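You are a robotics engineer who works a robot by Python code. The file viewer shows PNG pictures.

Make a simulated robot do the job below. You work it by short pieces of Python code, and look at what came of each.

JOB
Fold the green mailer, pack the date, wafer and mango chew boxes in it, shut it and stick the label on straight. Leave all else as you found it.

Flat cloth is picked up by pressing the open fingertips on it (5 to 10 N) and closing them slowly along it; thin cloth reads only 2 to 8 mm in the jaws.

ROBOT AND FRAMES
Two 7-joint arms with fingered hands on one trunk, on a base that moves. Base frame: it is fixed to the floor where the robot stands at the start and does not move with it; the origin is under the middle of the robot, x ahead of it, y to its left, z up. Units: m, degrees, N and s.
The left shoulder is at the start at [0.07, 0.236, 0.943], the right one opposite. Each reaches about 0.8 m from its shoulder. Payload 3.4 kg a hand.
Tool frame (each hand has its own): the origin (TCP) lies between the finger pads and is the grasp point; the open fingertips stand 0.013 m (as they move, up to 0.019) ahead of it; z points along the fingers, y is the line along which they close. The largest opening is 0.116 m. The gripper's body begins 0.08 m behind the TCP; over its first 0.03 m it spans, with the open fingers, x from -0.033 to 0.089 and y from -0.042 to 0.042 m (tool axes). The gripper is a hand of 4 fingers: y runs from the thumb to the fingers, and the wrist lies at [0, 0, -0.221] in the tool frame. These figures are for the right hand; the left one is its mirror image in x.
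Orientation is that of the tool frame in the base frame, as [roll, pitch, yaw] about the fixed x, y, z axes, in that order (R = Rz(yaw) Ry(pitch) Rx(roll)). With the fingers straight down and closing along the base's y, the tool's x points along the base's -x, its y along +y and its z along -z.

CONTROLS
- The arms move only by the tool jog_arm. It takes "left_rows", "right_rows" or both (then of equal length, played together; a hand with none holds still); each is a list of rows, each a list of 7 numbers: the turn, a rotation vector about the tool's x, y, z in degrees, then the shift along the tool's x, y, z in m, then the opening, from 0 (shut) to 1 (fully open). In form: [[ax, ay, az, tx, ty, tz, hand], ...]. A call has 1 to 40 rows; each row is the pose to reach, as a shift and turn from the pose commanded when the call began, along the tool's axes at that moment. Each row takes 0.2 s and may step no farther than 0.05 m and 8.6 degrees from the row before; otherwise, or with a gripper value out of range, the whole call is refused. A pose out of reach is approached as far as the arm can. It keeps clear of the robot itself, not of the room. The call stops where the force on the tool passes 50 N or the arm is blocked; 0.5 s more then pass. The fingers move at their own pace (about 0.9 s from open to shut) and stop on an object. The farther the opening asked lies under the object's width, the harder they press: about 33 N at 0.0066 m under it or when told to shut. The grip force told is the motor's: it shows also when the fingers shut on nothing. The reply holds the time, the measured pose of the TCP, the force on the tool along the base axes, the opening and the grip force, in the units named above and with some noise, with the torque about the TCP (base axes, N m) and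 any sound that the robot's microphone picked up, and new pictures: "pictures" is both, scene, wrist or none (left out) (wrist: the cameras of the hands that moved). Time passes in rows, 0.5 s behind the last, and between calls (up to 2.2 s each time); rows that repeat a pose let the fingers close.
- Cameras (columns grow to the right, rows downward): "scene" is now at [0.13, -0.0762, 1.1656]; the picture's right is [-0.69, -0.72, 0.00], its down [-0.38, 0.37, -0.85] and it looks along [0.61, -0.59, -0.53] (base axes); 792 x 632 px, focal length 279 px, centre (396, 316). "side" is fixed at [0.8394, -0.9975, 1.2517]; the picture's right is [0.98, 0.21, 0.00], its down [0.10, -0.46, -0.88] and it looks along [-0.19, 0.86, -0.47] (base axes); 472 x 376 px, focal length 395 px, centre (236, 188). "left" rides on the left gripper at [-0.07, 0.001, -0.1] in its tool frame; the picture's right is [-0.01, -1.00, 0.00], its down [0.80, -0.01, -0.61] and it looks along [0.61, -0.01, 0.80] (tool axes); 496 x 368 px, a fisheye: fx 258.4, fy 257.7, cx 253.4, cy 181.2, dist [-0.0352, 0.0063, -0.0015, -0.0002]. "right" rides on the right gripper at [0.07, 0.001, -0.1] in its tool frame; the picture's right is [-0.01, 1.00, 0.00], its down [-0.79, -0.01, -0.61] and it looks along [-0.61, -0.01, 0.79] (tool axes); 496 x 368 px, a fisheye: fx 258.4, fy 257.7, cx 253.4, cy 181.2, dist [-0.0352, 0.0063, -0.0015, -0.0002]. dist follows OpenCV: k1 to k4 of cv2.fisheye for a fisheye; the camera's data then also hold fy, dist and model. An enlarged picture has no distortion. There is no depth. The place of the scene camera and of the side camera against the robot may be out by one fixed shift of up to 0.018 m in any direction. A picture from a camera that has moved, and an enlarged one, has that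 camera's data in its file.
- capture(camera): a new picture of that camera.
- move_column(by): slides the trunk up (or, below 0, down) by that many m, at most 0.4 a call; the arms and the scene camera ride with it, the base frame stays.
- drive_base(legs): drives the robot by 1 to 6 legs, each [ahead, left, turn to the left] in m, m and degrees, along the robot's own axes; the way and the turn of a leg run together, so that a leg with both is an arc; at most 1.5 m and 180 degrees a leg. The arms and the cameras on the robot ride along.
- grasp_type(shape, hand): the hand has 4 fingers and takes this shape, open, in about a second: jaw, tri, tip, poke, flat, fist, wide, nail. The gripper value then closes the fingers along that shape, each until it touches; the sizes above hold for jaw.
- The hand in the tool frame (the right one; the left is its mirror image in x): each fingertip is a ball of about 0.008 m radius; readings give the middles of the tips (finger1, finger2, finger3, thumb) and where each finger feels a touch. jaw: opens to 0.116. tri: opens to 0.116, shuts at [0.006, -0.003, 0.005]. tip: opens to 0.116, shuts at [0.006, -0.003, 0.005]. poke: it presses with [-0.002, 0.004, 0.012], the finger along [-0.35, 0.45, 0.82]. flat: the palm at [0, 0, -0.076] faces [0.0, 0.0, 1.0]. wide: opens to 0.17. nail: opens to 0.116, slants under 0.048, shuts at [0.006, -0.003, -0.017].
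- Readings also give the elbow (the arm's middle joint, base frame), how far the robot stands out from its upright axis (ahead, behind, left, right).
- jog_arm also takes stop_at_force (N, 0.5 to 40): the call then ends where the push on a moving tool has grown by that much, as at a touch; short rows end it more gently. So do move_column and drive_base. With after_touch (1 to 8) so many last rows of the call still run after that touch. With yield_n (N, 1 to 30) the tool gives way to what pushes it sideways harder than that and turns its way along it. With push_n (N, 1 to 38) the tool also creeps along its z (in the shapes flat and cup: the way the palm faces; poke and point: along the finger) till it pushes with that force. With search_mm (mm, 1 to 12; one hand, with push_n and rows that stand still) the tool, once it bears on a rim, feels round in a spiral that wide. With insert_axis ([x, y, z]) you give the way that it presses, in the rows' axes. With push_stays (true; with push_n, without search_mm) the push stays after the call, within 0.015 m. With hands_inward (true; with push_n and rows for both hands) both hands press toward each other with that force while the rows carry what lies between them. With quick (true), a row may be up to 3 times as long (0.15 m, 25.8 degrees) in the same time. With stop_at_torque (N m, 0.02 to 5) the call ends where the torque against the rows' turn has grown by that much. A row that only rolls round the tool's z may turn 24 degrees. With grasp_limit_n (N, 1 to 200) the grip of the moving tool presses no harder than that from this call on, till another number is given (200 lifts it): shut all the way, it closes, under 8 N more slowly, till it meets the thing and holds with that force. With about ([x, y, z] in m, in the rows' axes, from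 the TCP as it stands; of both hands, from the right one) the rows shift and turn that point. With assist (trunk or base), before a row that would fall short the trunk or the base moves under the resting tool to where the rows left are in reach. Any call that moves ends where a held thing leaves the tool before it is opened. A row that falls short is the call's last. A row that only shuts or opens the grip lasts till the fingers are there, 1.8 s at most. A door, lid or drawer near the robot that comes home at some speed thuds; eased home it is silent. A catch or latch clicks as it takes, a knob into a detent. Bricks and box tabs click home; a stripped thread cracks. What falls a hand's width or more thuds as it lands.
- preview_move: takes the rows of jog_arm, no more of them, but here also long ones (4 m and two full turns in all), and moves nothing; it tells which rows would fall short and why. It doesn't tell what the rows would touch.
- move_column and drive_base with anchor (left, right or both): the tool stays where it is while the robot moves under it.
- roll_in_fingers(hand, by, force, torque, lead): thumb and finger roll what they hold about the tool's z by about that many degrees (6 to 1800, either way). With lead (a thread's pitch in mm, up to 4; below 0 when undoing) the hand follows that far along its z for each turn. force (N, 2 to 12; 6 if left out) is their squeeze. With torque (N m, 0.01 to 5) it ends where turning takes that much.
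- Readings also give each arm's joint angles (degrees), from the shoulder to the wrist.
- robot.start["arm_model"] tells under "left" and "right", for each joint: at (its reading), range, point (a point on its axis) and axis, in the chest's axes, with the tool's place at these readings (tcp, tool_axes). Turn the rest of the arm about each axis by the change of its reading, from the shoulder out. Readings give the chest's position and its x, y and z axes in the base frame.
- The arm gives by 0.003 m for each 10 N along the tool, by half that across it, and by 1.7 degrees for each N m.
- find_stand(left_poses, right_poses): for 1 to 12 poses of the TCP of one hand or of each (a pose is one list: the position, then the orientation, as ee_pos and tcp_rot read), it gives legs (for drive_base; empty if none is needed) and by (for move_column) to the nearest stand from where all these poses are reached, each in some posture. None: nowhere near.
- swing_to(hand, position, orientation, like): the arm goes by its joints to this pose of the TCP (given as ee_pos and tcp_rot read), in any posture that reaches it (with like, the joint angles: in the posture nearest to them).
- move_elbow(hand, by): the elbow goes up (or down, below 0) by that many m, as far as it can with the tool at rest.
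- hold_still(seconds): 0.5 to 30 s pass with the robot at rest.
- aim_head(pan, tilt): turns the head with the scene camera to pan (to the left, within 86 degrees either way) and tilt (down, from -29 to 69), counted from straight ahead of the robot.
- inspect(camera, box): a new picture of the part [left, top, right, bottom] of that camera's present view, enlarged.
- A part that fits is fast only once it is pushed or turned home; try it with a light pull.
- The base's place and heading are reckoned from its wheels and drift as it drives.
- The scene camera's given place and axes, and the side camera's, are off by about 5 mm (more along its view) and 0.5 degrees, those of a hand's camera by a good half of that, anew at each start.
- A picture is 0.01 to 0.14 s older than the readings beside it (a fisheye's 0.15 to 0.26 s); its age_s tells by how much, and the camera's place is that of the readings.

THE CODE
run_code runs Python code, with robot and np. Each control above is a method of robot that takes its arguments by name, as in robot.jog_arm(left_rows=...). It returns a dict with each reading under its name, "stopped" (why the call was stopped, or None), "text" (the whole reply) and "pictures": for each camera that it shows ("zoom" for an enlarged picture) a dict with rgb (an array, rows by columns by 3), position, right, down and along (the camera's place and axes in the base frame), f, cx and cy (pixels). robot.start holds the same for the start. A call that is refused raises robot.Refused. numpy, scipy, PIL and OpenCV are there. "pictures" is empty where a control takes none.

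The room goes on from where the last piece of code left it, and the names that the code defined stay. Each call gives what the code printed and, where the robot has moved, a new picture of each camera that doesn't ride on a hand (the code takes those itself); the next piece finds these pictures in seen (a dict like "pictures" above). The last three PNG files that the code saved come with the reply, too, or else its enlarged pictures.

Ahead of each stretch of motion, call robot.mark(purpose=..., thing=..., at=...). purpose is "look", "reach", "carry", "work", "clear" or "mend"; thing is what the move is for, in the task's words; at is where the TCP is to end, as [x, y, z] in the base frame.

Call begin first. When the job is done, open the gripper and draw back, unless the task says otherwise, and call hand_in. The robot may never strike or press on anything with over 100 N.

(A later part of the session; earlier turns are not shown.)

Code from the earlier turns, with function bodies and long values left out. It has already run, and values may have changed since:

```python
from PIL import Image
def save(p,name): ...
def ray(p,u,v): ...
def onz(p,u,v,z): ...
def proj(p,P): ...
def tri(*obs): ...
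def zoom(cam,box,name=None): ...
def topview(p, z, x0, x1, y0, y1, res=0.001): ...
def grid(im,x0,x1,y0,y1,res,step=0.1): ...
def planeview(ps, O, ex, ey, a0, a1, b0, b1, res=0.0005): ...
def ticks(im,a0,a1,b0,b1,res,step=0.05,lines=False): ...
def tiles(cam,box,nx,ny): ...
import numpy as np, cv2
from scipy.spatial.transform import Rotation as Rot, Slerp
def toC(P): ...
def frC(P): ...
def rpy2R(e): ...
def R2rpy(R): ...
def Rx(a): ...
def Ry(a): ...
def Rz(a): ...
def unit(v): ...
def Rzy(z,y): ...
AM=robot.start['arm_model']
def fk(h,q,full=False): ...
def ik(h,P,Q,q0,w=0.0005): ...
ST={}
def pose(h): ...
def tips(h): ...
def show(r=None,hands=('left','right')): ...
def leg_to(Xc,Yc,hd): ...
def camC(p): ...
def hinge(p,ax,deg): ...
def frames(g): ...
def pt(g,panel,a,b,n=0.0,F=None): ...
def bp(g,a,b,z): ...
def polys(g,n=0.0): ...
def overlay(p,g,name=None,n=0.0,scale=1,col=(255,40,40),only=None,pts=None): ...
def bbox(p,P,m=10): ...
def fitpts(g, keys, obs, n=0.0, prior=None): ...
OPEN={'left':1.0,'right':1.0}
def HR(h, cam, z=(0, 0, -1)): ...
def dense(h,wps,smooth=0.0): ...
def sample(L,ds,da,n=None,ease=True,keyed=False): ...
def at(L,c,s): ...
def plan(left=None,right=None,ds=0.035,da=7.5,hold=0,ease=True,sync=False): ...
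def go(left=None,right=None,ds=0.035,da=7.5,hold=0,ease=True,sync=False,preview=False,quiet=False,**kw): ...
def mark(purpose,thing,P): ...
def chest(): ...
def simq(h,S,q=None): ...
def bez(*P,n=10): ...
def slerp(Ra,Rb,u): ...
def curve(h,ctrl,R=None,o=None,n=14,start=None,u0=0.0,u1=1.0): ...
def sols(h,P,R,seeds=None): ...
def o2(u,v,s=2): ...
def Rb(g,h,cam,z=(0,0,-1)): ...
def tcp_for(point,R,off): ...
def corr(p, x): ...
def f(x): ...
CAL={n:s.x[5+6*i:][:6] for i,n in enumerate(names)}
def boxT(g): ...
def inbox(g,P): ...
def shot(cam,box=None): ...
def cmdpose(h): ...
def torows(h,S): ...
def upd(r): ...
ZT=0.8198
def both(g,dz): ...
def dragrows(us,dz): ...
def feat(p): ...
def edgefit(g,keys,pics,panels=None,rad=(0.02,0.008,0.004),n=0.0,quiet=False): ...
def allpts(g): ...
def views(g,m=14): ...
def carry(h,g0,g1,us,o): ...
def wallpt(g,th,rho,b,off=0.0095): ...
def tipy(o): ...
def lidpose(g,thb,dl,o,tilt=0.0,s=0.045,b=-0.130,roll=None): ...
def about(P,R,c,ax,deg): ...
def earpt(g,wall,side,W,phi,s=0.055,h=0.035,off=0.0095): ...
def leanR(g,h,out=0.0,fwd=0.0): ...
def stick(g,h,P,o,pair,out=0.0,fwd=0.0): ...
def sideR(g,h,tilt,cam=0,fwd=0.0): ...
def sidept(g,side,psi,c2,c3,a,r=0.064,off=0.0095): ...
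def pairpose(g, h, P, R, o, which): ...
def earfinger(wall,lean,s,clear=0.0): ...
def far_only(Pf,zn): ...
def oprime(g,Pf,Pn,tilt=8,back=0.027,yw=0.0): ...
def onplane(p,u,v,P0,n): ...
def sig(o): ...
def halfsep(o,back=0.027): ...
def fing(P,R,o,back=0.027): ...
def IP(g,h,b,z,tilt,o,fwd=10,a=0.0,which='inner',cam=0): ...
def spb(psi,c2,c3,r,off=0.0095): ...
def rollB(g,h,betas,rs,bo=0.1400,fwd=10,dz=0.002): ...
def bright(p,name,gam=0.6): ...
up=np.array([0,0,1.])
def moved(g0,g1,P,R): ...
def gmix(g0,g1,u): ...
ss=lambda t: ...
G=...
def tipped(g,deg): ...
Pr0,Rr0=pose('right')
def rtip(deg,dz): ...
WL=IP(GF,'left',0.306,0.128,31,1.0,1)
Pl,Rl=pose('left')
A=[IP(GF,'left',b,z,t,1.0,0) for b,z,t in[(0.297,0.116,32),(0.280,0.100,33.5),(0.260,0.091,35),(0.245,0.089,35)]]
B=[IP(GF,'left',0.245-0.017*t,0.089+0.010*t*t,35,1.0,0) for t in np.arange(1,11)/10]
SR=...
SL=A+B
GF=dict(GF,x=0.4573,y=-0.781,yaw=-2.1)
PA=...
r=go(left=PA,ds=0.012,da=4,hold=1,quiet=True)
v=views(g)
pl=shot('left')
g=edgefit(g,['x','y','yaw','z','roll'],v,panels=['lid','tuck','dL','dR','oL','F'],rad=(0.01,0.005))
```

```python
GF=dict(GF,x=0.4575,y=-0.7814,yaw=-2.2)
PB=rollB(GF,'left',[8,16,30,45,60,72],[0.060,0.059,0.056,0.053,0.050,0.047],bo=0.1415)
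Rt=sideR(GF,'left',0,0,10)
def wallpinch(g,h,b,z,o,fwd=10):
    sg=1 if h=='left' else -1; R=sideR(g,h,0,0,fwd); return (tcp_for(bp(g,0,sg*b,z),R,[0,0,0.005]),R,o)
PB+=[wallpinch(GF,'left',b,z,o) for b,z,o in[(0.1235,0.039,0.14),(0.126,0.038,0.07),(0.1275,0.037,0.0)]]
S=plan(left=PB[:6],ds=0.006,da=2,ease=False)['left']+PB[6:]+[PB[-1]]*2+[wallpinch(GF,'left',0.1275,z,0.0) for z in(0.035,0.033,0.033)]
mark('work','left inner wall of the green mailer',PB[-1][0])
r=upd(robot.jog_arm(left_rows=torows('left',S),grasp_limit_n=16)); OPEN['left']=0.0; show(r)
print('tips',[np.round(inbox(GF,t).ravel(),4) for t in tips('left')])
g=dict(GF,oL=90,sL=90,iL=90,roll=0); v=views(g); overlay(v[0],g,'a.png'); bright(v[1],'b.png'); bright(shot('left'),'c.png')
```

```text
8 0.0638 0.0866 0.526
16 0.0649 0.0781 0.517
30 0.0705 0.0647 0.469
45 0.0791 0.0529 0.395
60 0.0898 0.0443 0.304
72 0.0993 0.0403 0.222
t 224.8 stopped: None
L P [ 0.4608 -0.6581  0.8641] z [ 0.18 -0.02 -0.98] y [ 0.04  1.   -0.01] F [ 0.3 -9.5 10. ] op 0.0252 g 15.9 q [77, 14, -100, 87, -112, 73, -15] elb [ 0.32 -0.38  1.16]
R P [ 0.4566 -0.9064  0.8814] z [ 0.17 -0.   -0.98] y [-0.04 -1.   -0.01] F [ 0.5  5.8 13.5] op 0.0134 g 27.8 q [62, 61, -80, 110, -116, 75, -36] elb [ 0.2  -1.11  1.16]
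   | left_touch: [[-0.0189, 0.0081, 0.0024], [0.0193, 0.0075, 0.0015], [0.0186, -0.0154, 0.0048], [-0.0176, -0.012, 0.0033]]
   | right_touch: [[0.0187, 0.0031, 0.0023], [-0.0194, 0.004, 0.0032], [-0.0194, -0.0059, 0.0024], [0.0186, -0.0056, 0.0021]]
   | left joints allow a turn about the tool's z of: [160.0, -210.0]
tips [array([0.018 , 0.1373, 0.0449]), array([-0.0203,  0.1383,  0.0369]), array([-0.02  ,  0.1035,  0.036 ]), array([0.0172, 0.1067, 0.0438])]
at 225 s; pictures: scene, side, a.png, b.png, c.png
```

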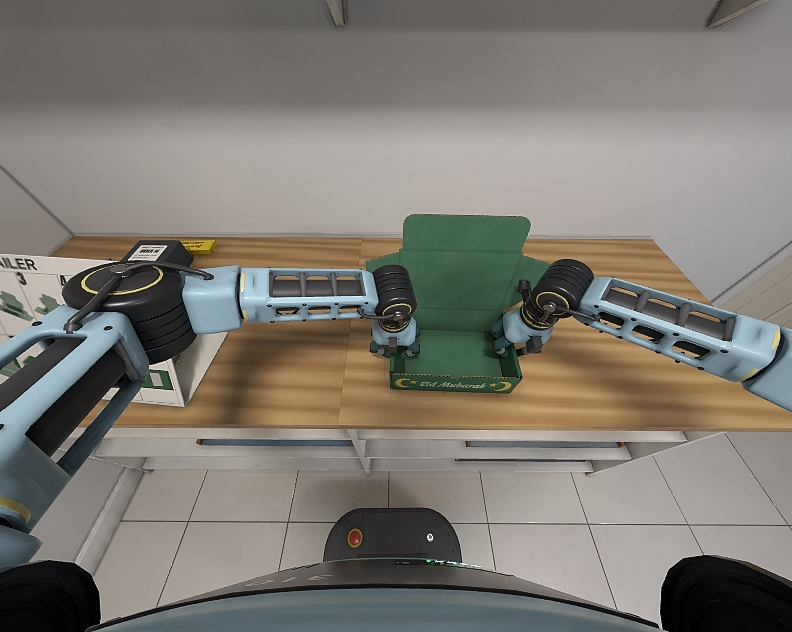

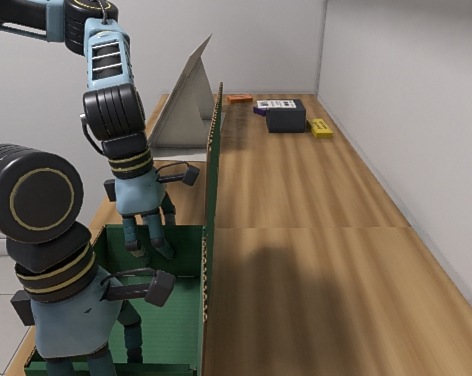

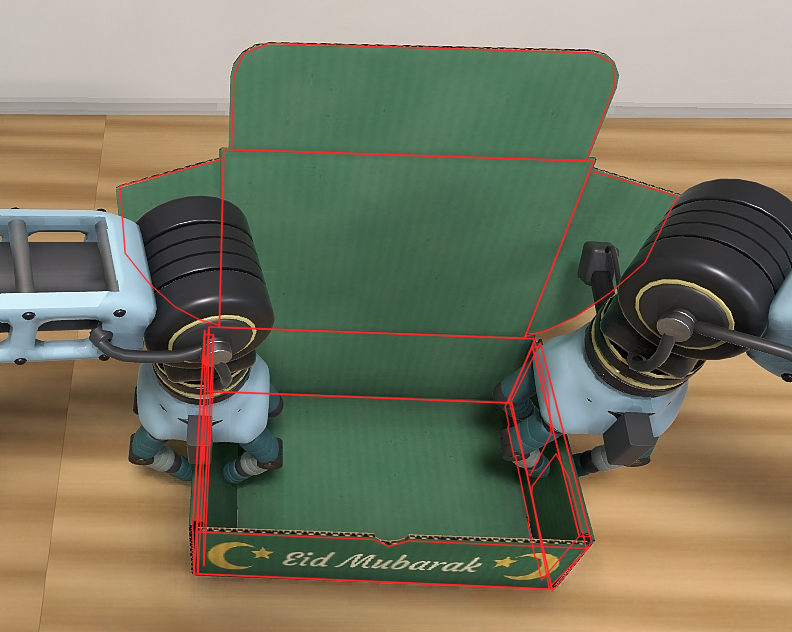

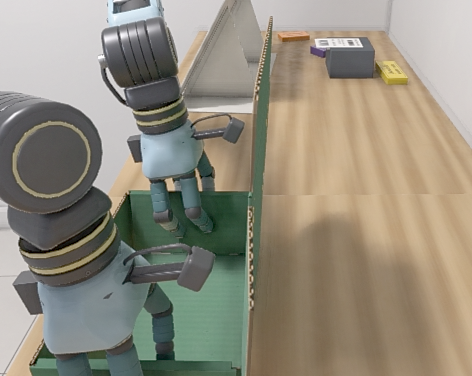

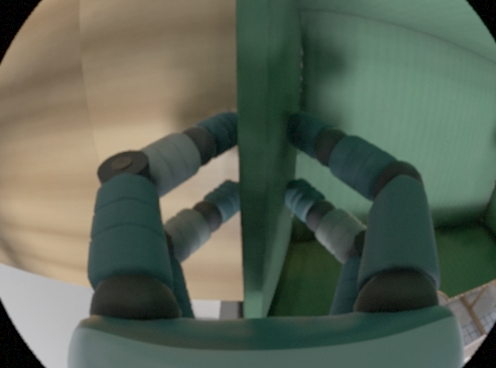

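```python
S=[wallpinch(GF,'left',b,z,0.0) for b,z in[(0.126,0.037),(0.126,0.040),(0.1265,0.041),(0.127,0.041),(0.127,0.041),(0.127,0.041)]]
mark('work','left inner wall of the green mailer',S[-1][0])
r=upd(robot.jog_arm(left_rows=torows('left',S),grasp_limit_n=26)); show(r)
print('tips',[np.round(inbox(GF,t).ravel(),4) for t in tips('left')])
g=dict(GF,oL=90,sL=90,iL=90,roll=0); v=views(g); overlay(v[0],g,'a.png'); bright(v[1],'b.png'); bright(shot('left'),'c.png')
```

```text
t 226.2 stopped: None
L P [ 0.4613 -0.6555  0.8648] z [ 0.17 -0.   -0.99] y [0.03 1.   0.  ] F [ 0.5 -3.  -0.3] op 0.0177 g 26.1 q [78, 14, -100, 86, -111, 74, -14] elb [ 0.32 -0.37  1.16]
R P [ 0.4568 -0.9068  0.8814] z [ 0.17 -0.   -0.99] y [-0.04 -1.   -0.01] F [-0.9  4.7 13.7] op 0.0134 g 27.9 q [62, 62, -80, 110, -115, 75, -36] elb [ 0.2  -1.11  1.16]
   | left_mean force: [0.85, -2.91, 0.35]
   | left_touch: [[-0.0193, 0.0025, 0.0005], [0.0186, 0.003, 0.0007], [0.0185, -0.0061, 0.0021], [-0.0184, -0.0062, 0.0021]]
   | right_mean force: [-0.99, 2.61, 14.54]
   | right_touch: [[0.0184, 0.0042, 0.002], [-0.0197, 0.0037, 0.0033], [-0.0184, -0.0065, 0.0026], [0.0192, -0.0056, 0.0021]]
   | left joints allow a turn about the tool's z of: [160.0, -210.0]
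tips [array([0.0187, 0.1355, 0.0459]), array([-0.0197,  0.1348,  0.0391]), array([-0.0195,  0.1159,  0.0387]), array([0.0184, 0.1156, 0.0451])]
at 226 s; pictures: scene, side, a.png, b.png, c.png
```

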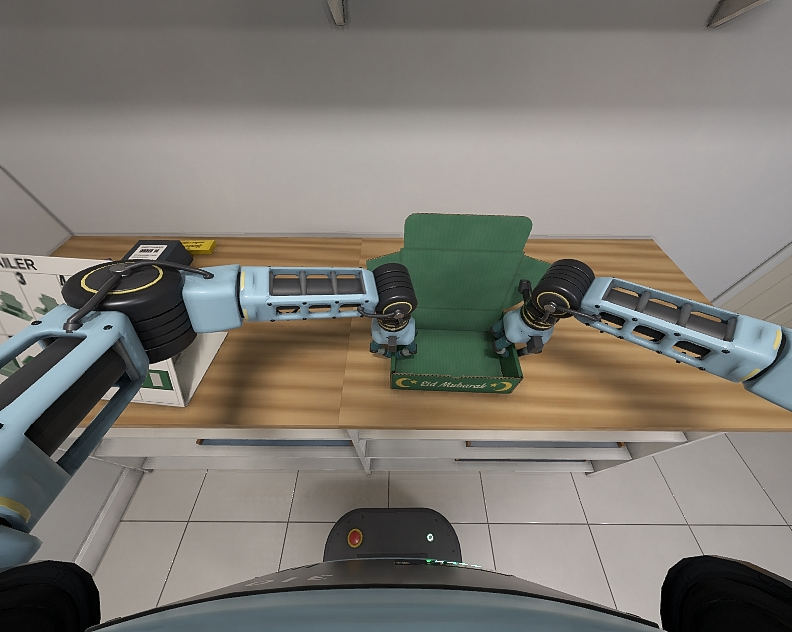

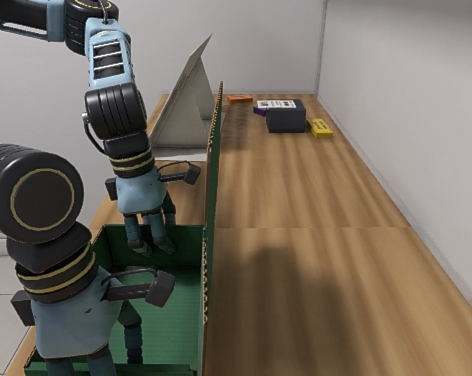

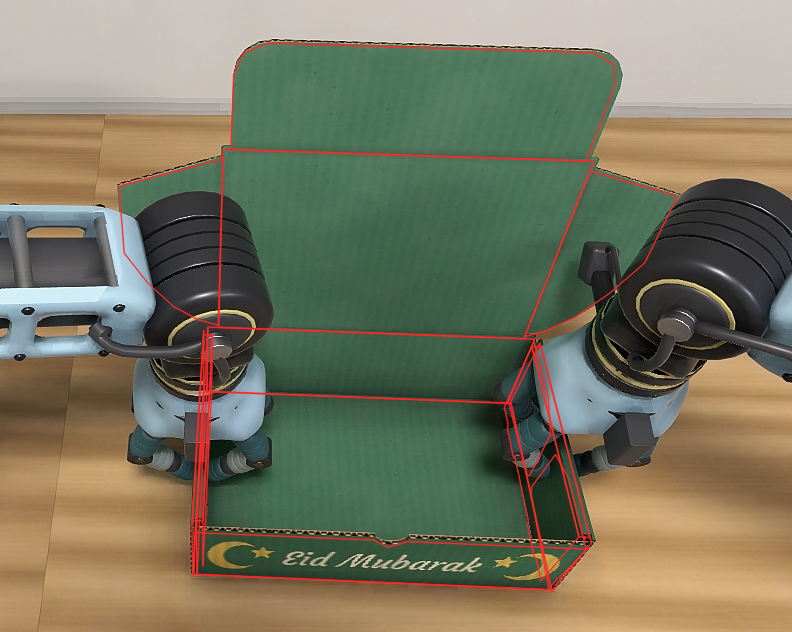

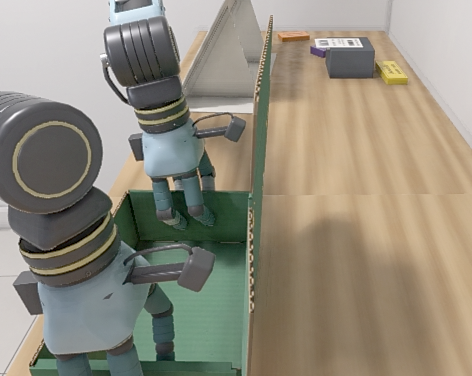

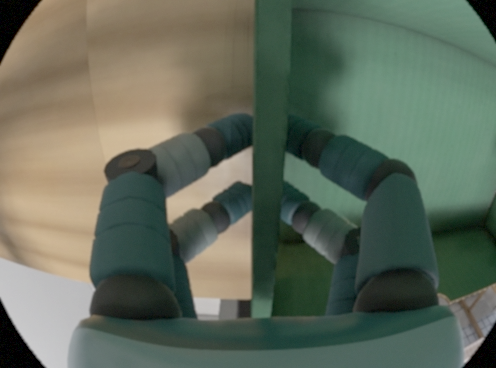

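```python
S=[wallpinch(GF,'left',0.1262,z,o) for z,o in[(0.038,0),(0.035,0),(0.033,0),(0.032,0),(0.032,0),(0.034,0.1),(0.035,0.19),(0.035,0.19)]]
mark('work','left inner wall of the green mailer',S[-1][0])
r=upd(robot.jog_arm(left_rows=torows('left',S))); OPEN['left']=0.19; show(r)
print('tips',[np.round(inbox(GF,t).ravel(),4) for t in tips('left')])
ps=shot('side'); bright(shot('side',bbox(ps,np.array([bp(GF,a,0.12,z) for a in(-0.09,0.09) for z in(0,0.085)]),3)),'a.png',0.5)
bright(shot('left'),'c.png')
```

```text
t 228.0 stopped: None
L P [ 0.4627 -0.6544  0.8618] z [ 0.18 -0.   -0.98] y [0.04 1.   0.  ] F [-1.   0.1  1.4] op 0.0217 g 0.1 q [77, 14, -101, 86, -112, 73, -14] elb [ 0.32 -0.38  1.16]
R P [ 0.4568 -0.9064  0.8814] z [ 0.17 -0.   -0.99] y [-0.04 -1.   -0.  ] F [-0.7  3.1 13.5] op 0.0134 g 28.1 q [62, 62, -80, 110, -115, 75, -36] elb [ 0.2  -1.11  1.15]
   | left_touch: [[-0.0188, 0.0037, 0.0011], [0.0193, 0.0036, 0.0013], [0.0188, -0.0062, 0.0019], [-0.019, -0.0062, 0.0022]]
   | right_touch: [[0.0194, 0.0039, 0.0018], [-0.019, 0.0042, 0.003], [-0.0192, -0.0067, 0.0031], [0.0191, -0.0061, 0.0018]]
   | left joints allow a turn about the tool's z of: [160.0, -210.0]
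   | heard: click, click
tips [array([0.0199, 0.1393, 0.0436]), array([-0.0185,  0.1394,  0.0364]), array([-0.0178,  0.1143,  0.0353]), array([0.0196, 0.1146, 0.0419])]
at 228 s; pictures: scene, side, a.png, c.png
```

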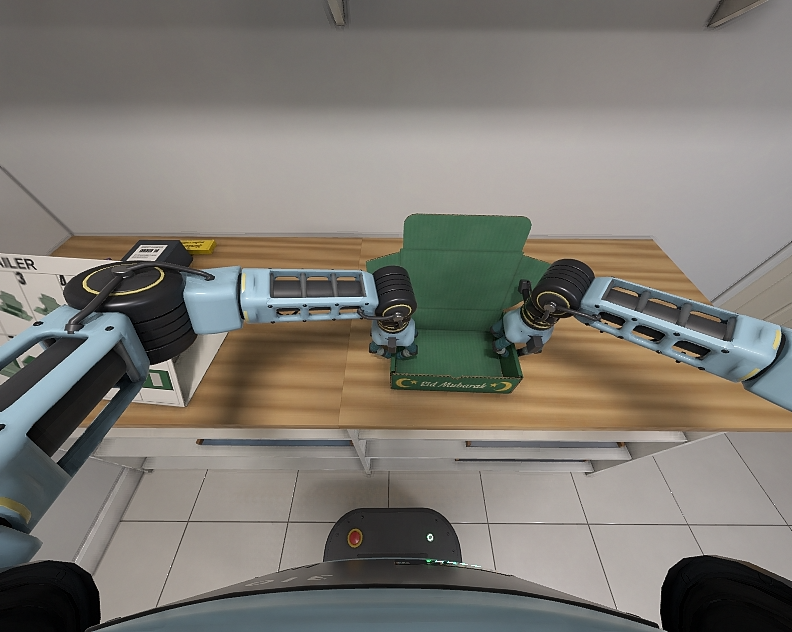

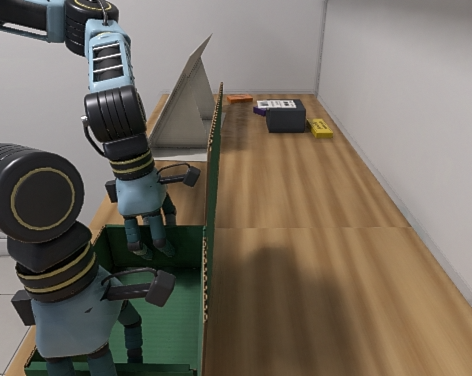

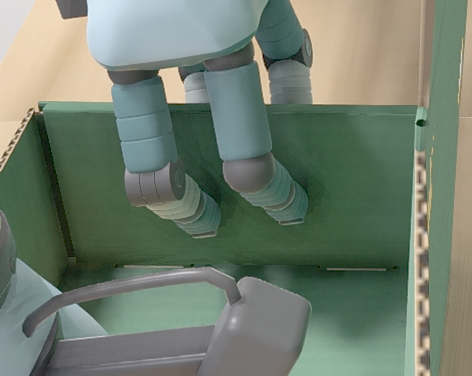

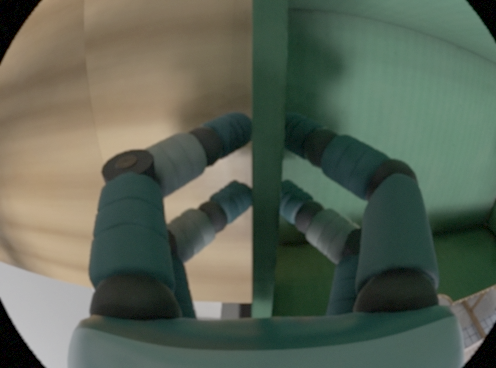

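```python
G=dict(GF,oL=90,sL=90,iL=90,roll=0,F=87,B=86)
pa=shot('side',[215,75,345,155]); save(pa,'a.png')
pb=shot('side',[215,80,290,135]); save(pb,'b.png')
pc=shot('scene',[110,225,230,295]); save(pc,'c.png')
print(pa['position'],pc['position'],CAL)
print(robot.start['text'][:3000])
```

```text
[ 0.5771 -1.1715  1.2401] [ 0.1263 -0.6577  1.4021] {'scene': array([ 0.0061,  0.007 ,  0.0075,  0.2917,  0.4028, -0.0632]), 'side': array([ 0.001 ,  0.0112,  0.0037,  0.0354, -0.5478, -0.2794]), 'left': array([-0.0019, -0.0003,  0.0028, -0.1708, -0.0196,  0.229 ]), 'right': array([-0.0004, -0.0015, -0.0039,  0.029 , -0.1741,  0.0208])}
clock: 0.0
left_ee_pos: [0.4106, -0.0065, 1.0115]
left_tcp_rot: [179.9, 0.0, 179.9]
left_ft_force: [0.1, -0.2, 0.1]
left_moment: [0.0, -0.03, -0.01]
left_opening: 0.1156
left_grip_force: 0.0
left_shape: jaw
left_fingertips: [[-0.0191, 0.0662, 0.0052], [0.019, 0.0663, 0.0045], [0.0192, -0.0654, 0.0045], [-0.0188, -0.0667, 0.0057]]
left_joint angles: [121.7, 7.0, -76.8, 69.2, -64.1, 115.2, -18.2]
left_elbow: [0.3002, 0.2402, 1.093]
right_ee_pos: [0.3266, -0.3846, 0.9748]
right_tcp_rot: [-180.0, -0.1, -179.9]
right_ft_force: [0.7, -0.1, 0.5]
right_moment: [0.0, 0.0, 0.01]
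right_opening: 0.1158
right_grip_force: 0.0
right_shape: jaw
right_fingertips: [[0.0184, 0.0657, 0.0046], [-0.0192, 0.0662, 0.0054], [-0.0193, -0.0658, 0.005], [0.0189, -0.0662, 0.0052]]
right_joint angles: [20.1, 139.1, -2.3, 107.3, -39.1, 95.3, 99.6]
right_elbow: [0.0275, -0.4159, 1.1453]
trunk travel left (down, up): [-0.45, 0.49]
robot x, y, heading: [0.0025, -0.0005, -0.0]
stands out: [0.507, 0.263, 0.311, 0.487]
chest position: [0.0024, -0.0009, 0.9435]
chest axes: [[1.0, 0.0, -0.0019], [0.0, 1.0, 0.0013], [0.0019, -0.0013, 1.0]]
head pan, tilt: [-43.9, 32.0]
at 228 s; pictures: a.png, b.png, c.png
```

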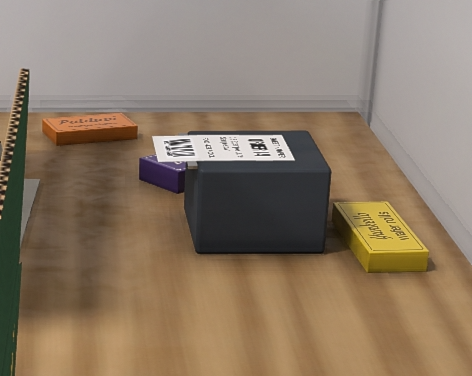

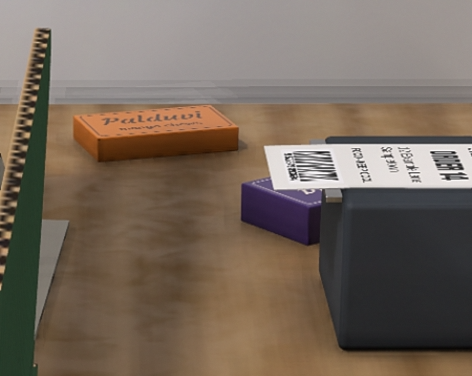

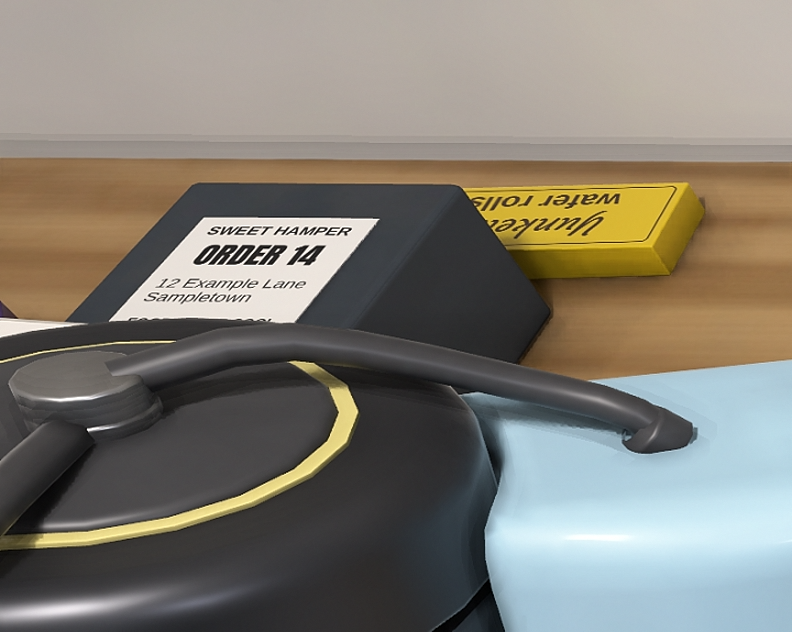

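```python
np.set_printoptions(suppress=True,precision=4,linewidth=200)
print('yellow bottom side',onz(pa,369,272,ZT),onz(pa,427,271,ZT),'scene',onz(pc,671,274,ZT),onz(pc,705,203,ZT))
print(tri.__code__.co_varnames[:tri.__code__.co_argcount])
def ray(p,u,v):
    A=onz(p,u,v,0.0); return p['position'],unit(A-p['position'])
def tri2(*obs):
    A=np.zeros((3,3));b=np.zeros(3);rs=[ray(*o) for o in obs]
    for o,d in rs: M=np.eye(3)-np.outer(d,d);A+=M;b+=M@o
    X=np.linalg.solve(A,b); return X,[round(float(np.linalg.norm(np.cross(X-o,d))),4) for o,d in rs]
print('yellow top near',tri2((pa,369,252),(pc,651,245)),tri2((pa,429,251),(pc,688,183)))
print('yellow bot',tri2((pa,369,272),(pc,671,274)),tri2((pa,427,271),(pc,705,203)))
print('disp',tri2((pa,331,169),(pc,461,184)),tri2((pa,310,131),(pc,191,184)),tri2((pa,326,252),(pc,552,311)))
print('label far',tri2((pa,296,160),(pc,379,219)),tri2((pa,283,135),(pc,203,218)))
def hgt(p,bot,top):
    B=onz(p,*bot,ZT); o,d=ray(p,*top); t=((B-o)[:2]@d[:2])/(d[:2]@d[:2]); return B,(o+t*d)[2]-ZT
print('y',hgt(pa,(369,272),(369,252))); hy=hgt(pa,(369,272),(369,252))[1]; print([onz(pa,*u,ZT+hy) for u in[(369,252),(429,251),(388,201),(333,202)]])
print('d',hgt(pa,(196,253),(197,171))); hd=hgt(pa,(196,253),(197,171))[1]; print([onz(pa,*u,ZT+hd) for u in[(195,171),(331,169),(310,131),(188,131)]],'label',[onz(pa,*u,ZT+hd) for u in[(158,162),(296,160),(283,135),(153,137)]])
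print('o',hgt(pb,(98,162),(97,139))); ho=hgt(pb,(98,162),(97,139))[1]; print([onz(pb,*u,ZT+ho) for u in[(97,139),(239,127),(210,105),(74,115)]])
print('p',hgt(pb,(241,221),(242,183)),hgt(pb,(308,245),(308,206)))
print(AM['left']['range'],AM['left']['point'])
```

```text
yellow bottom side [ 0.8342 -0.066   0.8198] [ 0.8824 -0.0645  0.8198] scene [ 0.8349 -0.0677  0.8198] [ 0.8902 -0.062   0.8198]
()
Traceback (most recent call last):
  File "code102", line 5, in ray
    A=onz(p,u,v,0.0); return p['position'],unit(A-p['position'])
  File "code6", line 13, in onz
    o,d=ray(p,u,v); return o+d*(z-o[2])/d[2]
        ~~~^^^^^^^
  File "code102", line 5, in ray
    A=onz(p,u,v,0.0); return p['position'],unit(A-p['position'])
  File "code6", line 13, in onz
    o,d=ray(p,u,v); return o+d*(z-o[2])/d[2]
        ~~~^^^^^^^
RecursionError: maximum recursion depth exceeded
at 228 s; pictures: none, as the robot has not moved
```

```python
def ray(p,u,v):
    if p.get('dist') is not None and len(p.get('dist')) and 'fish' in str(p.get('model','')):
        K=np.array([[p['f'],0,p['cx']],[0,p.get('fy',p['f']),p['cy']],[0,0,1.]])
        x,y=cv2.fisheye.undistortPoints(np.array([[[u,v]]],float),K,np.array(p['dist'],float))[0,0]
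    else: x,y=(u-p['cx'])/p['f'],(v-p['cy'])/p.get('fy',p['f'])
    return np.array(p['position']),unit(np.array(p['along'])+x*np.array(p['right'])+y*np.array(p['down']))
pl=shot('left'); print({k:v for k,v in pl.items() if k!='rgb'})
for p_ in(pa,pl):
    o,d=ray(p_,100,50); print(proj(p_,o+0.3*d))
print('yellow bottom side',onz(pa,369,272,ZT))
print('yellow top near',tri2((pa,369,252),(pc,651,245)),tri2((pa,429,251),(pc,688,183)))
print('yellow bot',tri2((pa,369,272),(pc,671,274)),tri2((pa,427,271),(pc,705,203)))
print('disp',tri2((pa,331,169),(pc,461,184)),tri2((pa,310,131),(pc,191,184)),tri2((pa,326,252),(pc,552,311)))
print('label far',tri2((pa,296,160),(pc,379,219)),tri2((pa,283,135),(pc,203,218)))
def hgt(p,bot,top):
    B=onz(p,*bot,ZT); o,d=ray(p,*top); t=((B-o)[:2]@d[:2])/(d[:2]@d[:2]); return B,(o+t*d)[2]-ZT
print('y',hgt(pa,(369,272),(369,252))); hy=hgt(pa,(369,272),(369,252))[1]; print([onz(pa,*u,ZT+hy) for u in[(369,252),(429,251),(388,201),(333,202)]])
print('d',hgt(pa,(196,253),(197,171))); hd=hgt(pa,(196,253),(197,171))[1]; print([onz(pa,*u,ZT+hd) for u in[(195,171),(331,169),(310,131),(188,131)]],'label',[onz(pa,*u,ZT+hd) for u in[(158,162),(296,160),(283,135),(153,137)]])
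print('o',hgt(pb,(98,162),(97,139))); ho=hgt(pb,(98,162),(97,139))[1]; print([onz(pb,*u,ZT+ho) for u in[(97,139),(239,127),(210,105),(74,115)]])
print('p',hgt(pb,(241,221),(242,183)),hgt(pb,(308,245),(308,206)))
print(AM['left']['range'],AM['left']['point'])
```

```text
{'position': array([ 0.5128, -0.6544,  0.9694]), 'right': array([-0.033 , -0.9994, -0.0001]), 'down': array([-0.8876,  0.0293,  0.4598]), 'along': array([-0.4595,  0.0152, -0.888 ]), 'f': 258.4, 'cx': 253.4, 'cy': 181.2, 'fy': 257.7, 'dist': array([-0.0352,  0.0063, -0.0015, -0.0002]), 'model': 'fisheye', 'age_s': 0.221}
[[99.9378 50.0143]]
[[100.0076  49.9878]]
yellow bottom side [ 0.8342 -0.066   0.8198]
yellow top near (array([ 0.8321, -0.0693,  0.8388]), [0.0005, 0.0005]) (array([ 0.8817, -0.0661,  0.8379]), [0.0002, 0.0002])
yellow bot (array([ 0.8336, -0.0688,  0.8209]), [0.0, 0.0]) (array([ 0.8825, -0.0675,  0.823 ]), [0.0022, 0.0022])
disp (array([ 0.8037, -0.026 ,  0.8947]), [0.0002, 0.0002]) (array([0.8059, 0.0965, 0.8924]), [0.0003, 0.0003]) (array([ 0.8055, -0.0242,  0.8217]), [0.0004, 0.0004])
label far (array([ 0.7782, -0.0031,  0.8954]), [0.0001, 0.0001]) (array([0.7781, 0.0732, 0.8954]), [0.0002, 0.0002])
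y (array([ 0.8342, -0.066 ,  0.8198]), np.float64(0.017180735872730613))
[array([ 0.8327, -0.0656,  0.837 ]), array([ 0.8821, -0.0641,  0.837 ]), array([0.8757, 0.0665, 0.837 ]), array([0.8258, 0.0644, 0.837 ])]
d (array([ 0.6962, -0.0187,  0.8198]), np.float64(0.07131459974682464))
[array([ 0.6926, -0.0184,  0.8911]), array([ 0.8059, -0.0146,  0.8911]), array([0.807 , 0.102 , 0.8911]), array([0.6971, 0.1038, 0.8911])] label [array([0.6638, 0.0077, 0.8911]), array([0.7808, 0.0117, 0.8911]), array([0.7808, 0.0892, 0.8911]), array([0.6644, 0.0846, 0.8911])]
o (array([0.5787, 0.3094, 0.8198]), np.float64(0.01410383329502285))
[array([0.5782, 0.3094, 0.8339]), array([0.6653, 0.3352, 0.8339]), array([0.6498, 0.3875, 0.8339]), array([0.5641, 0.3648, 0.8339])]
p (array([0.659 , 0.1891, 0.8198]), np.float64(0.02185451299714869)) (array([0.6933, 0.1447, 0.8198]), np.float64(0.02188917644527133))
[[-66.0, 170.0], [-23.0, 147.0], [-147.0, 147.0], [2.0, 144.0], [-164.0, 164.0], [-115.0, 115.0], [-172.0, 172.0]] [[0.0682, 0.1704, 0.0], [0.0682, 0.2373, -0.0001], [0.1374, 0.2474, 0.0428], [0.2983, 0.2432, 0.1503], [0.3485, 0.173, 0.2031], [0.4068, -0.0043, 0.2913], [0.4069, -0.0044, 0.2363]]
at 228 s; pictures: none, as the robot has not moved
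```

```python
p1=shot('scene',[270,400,520,600]); save(p1,'a.png')
p2=shot('scene',[0,380,330,632]); save(p2,'b.png')
p3=shot('scene',[480,380,792,632]); save(p3,'c.png')
```

```text
at 228 s; pictures: a.png, b.png, c.png
```

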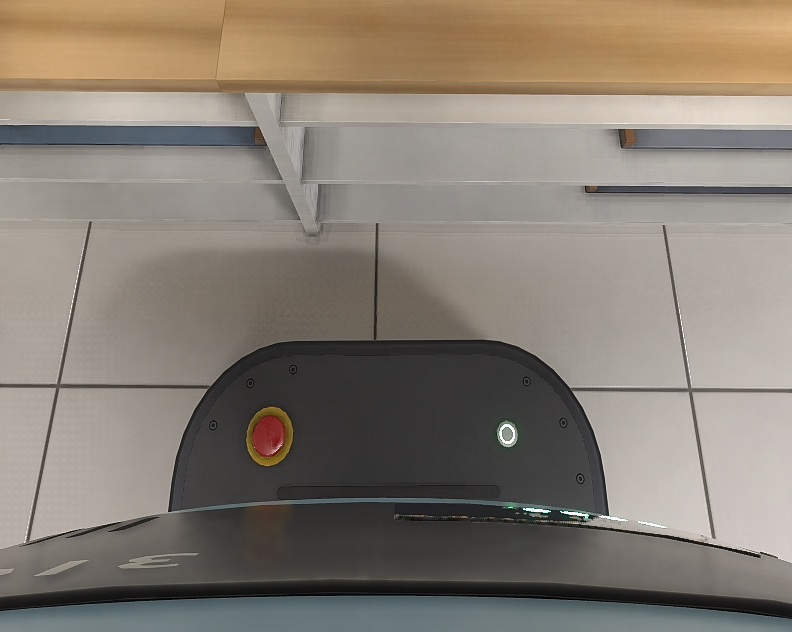

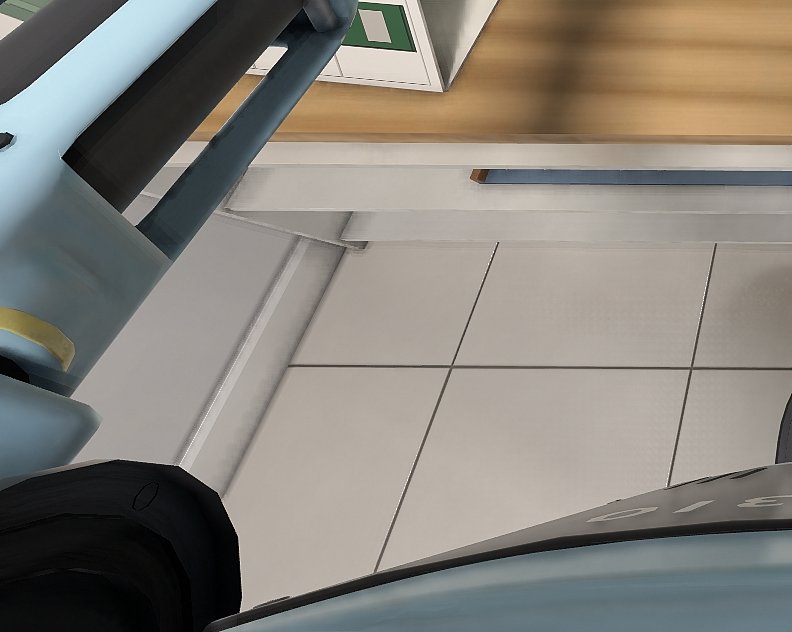

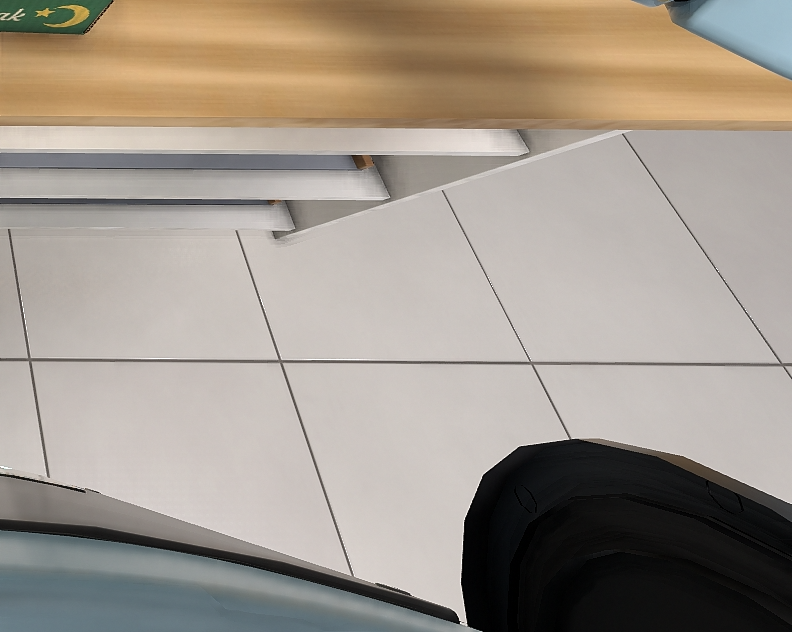

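```python
print('divider foot',onz(p1,305,236,0),onz(p1,319,236,0),'shelf foot',onz(p1,400,224,0))
print('left divider foot',onz(p2,364,252,0),'wall foot',onz(p2,288,366,0),onz(p2,225,500,0),onz(p2,345,252,0))
print('right foot',onz(p3,276,241,0))
for h in(0.05,0.15,0.25,0.35): print(h,[onz(p1,u,v_,h)[:2] for u,v_ in[(390,340),(170,505),(607,505),(290,342),(215,380),(177,450)]])
ps=shot('side'); save(shot('side',[0,100,160,300]),'a.png')
print(toC([*ST['robot x, y, heading'][:2],0]),ST['robot x, y, heading'],ST['stands out'])
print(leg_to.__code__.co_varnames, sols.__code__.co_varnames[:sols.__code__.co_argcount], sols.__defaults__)
pcard=shot('side',[120,20,260,175]); save(pcard,'b.png')
```

```text
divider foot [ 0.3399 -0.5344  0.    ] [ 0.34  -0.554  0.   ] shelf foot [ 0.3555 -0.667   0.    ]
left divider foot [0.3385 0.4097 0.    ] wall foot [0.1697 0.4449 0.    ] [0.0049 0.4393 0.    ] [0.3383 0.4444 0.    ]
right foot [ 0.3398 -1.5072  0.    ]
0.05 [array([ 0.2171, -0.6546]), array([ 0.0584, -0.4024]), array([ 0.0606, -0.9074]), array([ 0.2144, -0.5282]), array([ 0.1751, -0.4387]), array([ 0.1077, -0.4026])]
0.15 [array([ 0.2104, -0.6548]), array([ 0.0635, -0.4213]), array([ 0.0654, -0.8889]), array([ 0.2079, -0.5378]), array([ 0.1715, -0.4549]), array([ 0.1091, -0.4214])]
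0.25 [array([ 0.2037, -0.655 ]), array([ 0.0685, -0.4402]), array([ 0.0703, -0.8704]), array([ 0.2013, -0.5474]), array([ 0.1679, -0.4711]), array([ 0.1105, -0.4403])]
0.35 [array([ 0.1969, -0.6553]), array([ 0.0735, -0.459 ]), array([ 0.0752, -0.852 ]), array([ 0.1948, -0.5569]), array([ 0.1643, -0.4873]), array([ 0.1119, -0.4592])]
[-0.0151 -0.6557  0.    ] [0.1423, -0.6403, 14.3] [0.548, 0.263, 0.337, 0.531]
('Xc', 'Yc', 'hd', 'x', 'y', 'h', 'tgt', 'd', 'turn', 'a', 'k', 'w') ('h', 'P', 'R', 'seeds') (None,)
at 228 s; pictures: a.png, b.png
```

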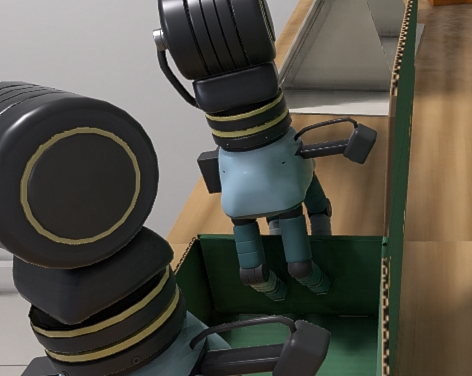

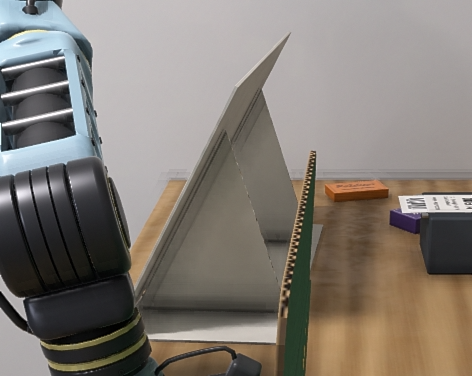

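```python
sp=robot.start['pictures']; print(list(sp))
ims=[np.array(sp[k]['rgb']) for k in('left','right') if k in sp]+[np.array(shot('left')['rgb']),np.array(shot('right')['rgb'])]
if len(ims)==4: Image.fromarray(np.vstack([np.hstack(ims[:2]),np.hstack(ims[2:])]).astype('uint8')).save('a.png')
save(shot('left',[330,220,496,368]),'b.png'); save(shot('right',[250,200,496,368]),'c.png')
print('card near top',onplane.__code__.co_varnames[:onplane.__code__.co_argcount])
for Y,u in((-0.215,(237,86)),(0.215,(290,34))):
    o,d=ray(pcard,*u); print(o+d*(Y-o[1])/d[1])
print('plate',onz(pcard,140,339,ZT),onz(pcard,323,225,ZT),onz(pcard,275,341,ZT))
```

```text
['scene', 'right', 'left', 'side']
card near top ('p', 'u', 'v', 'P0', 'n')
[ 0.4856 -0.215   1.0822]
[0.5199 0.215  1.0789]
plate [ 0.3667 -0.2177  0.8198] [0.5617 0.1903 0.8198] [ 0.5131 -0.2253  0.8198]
at 228 s; pictures: a.png, b.png, c.png
```

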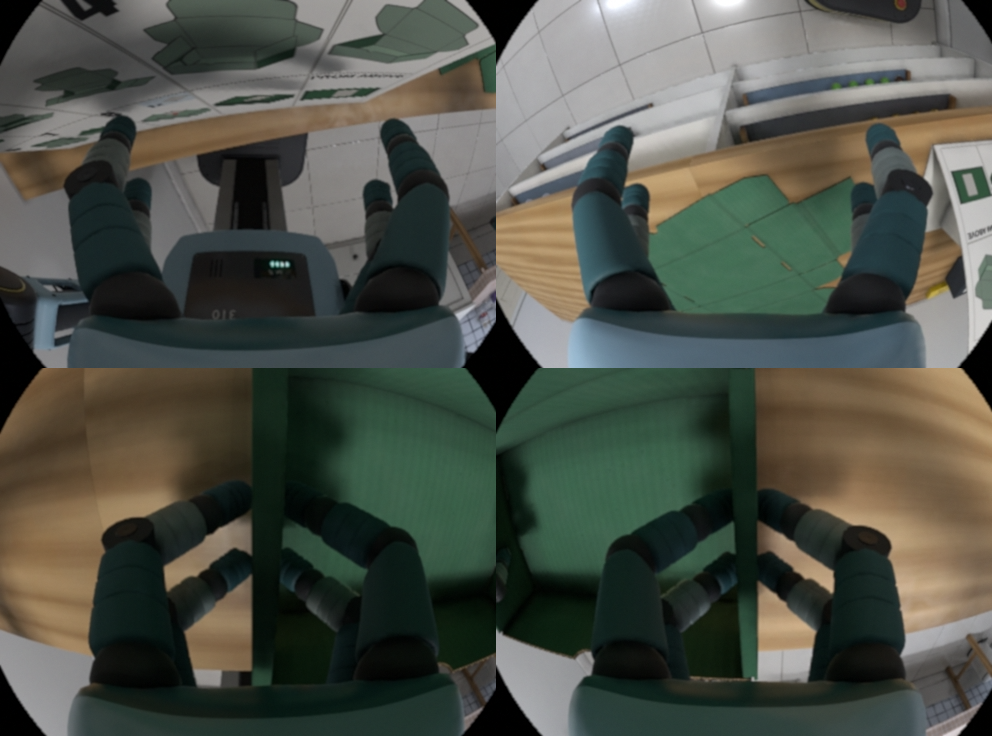

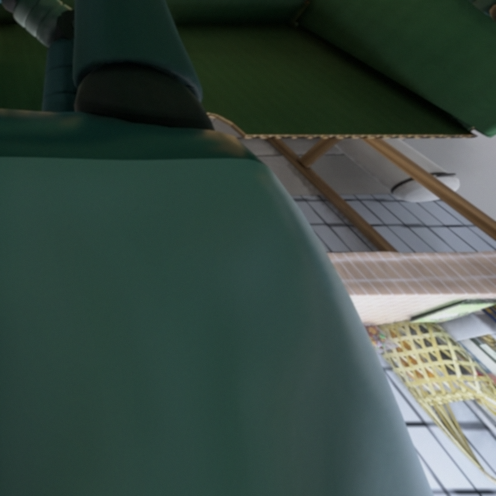

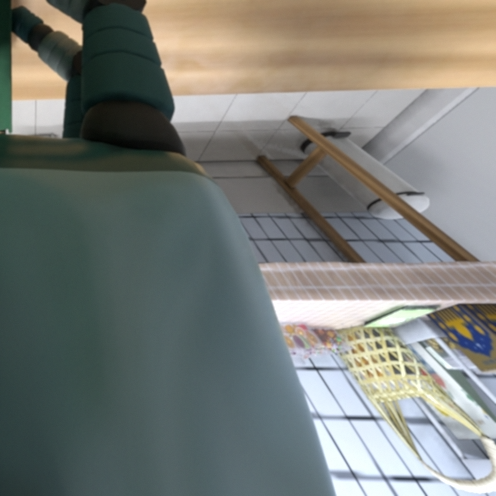

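```python
pr=shot('right',[250,200,496,368]); print('table feet',onz(pr,293,119,0),onz(pr,260,158,0),'bin',onz(pr,325,140,0))
p0=corr(camC(sp['left']),CAL['left']); print('start cam floor',[onz(p0,u,v_,0).round(2) for u,v_ in[(340,240),(450,215),(360,245),(175,200),(160,165),(320,200)]])
def chest_at(X,Y,hd,z): return np.array([X,Y,z]),Rz(hd)
def armpts(h,q,ch):
    c,Rc=ch; P,Q,J=fk(h,q,True); return c+Rc@P,Rc@Q,c+J@Rc.T
def seg(a,b,n=12): return a+np.linspace(0,1,n)[:,None]*(b-a)
def spheres(h,q,ch,o=0.7):
    P,R,J=armpts(h,q,ch); s=1 if h=='right' else -1; W=P-0.221*R[:,2]
    S=[(seg(J[1],J[3]),0.06),(seg(J[3],W),0.045),(W[None],0.052),(seg(W,P-0.11*R[:,2],5),0.046),((P+R@[s*0.075,0,-0.1])[None],0.022),((P+R@[-s*0.048,0,-0.12])[None],0.025)]
    return S
def boxdist(X,lo,hi): return np.linalg.norm(np.maximum(np.maximum(np.array(lo)-X,X-np.array(hi)),0),axis=1)
CARD=np.array([[0.337+0.034*v_+ (0.15*u),-0.222+0.44*v_,ZT+0.265*u] for u in np.linspace(0,1,25) for v_ in np.linspace(0,1,35)]+[[0.337+0.034*v_+0.125+0.06*u,-0.16+0.32*v_,ZT+0.22*(1-u)] for u in np.linspace(0,1,20) for v_ in np.linspace(0,1,25)])
from scipy.spatial import cKDTree
CT=cKDTree(CARD)
def clear(h,q,ch):
    d={'card':9,'disp':9,'wall':9,'top':9,'lid':9}
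    for X,r_ in spheres(h,q,ch):
        d['card']=min(d['card'],CT.query(X)[0].min()-r_)
        d['disp']=min(d['disp'],boxdist(X,[0.662,-0.025,ZT],[0.806,0.097,0.896]).min()-r_)
        d['wall']=min(d['wall'],(0.455-X[:,1]).min()-r_,(0.97-X[:,0]).min()-r_)
        d['top']=min(d['top'],boxdist(X,[0.303,-1.5,0],[0.97,0.45,ZT]).min()-r_)
        d['lid']=min(d['lid'],boxdist(X,[G['x']+0.078,G['y']-0.19,ZT],[G['x']+0.125,G['y']+0.19,1.135]).min()-r_)
    return {k:round(float(x),3) for k,x in d.items()}
rng=np.random.default_rng(0)
def iks(h,P,R,ch,n=25,q0=None):
    c,Rc=ch; lo,hi=np.array(AM[h]['range']).T; out=[]
    for i in range(n):
        s=rng.uniform(lo+10,hi-10) if q0 is None or i else np.array(q0,float)
        q,e,a=ik(h,Rc.T@(P-c),Rc.T@R,s)
        if e<0.002 and a<1: out.append(q)
    return out
def simq2(h,S,ch,q):
    c,Rc=ch; out=[]
    for s in S:
        q,e,a=ik(h,Rc.T@(np.array(s[0])-c),Rc.T@s[1],q,w=0.002); out.append((q,e,a))
    return out
print(ST['chest position'],ST['trunk travel left (down, up)'])
```

```text
table feet [-0.9473 -2.6989 -0.    ] [-1.3855 -2.6845  0.    ] bin [-1.1846 -3.0305  0.    ]
start cam floor [array([-1.03, -0.4 ,  0.  ]), array([-1.08, -1.4 ,  0.  ]), array([-1.14, -0.56,  0.  ]), array([-0.39,  0.56,  0.  ]), array([-0.14,  0.54,  0.  ]), array([-0.6 , -0.27,  0.  ])]
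[0.1454, -0.6362, 1.2253] [-0.731, 0.209]
at 228 s; pictures: 495_zoom.png
```

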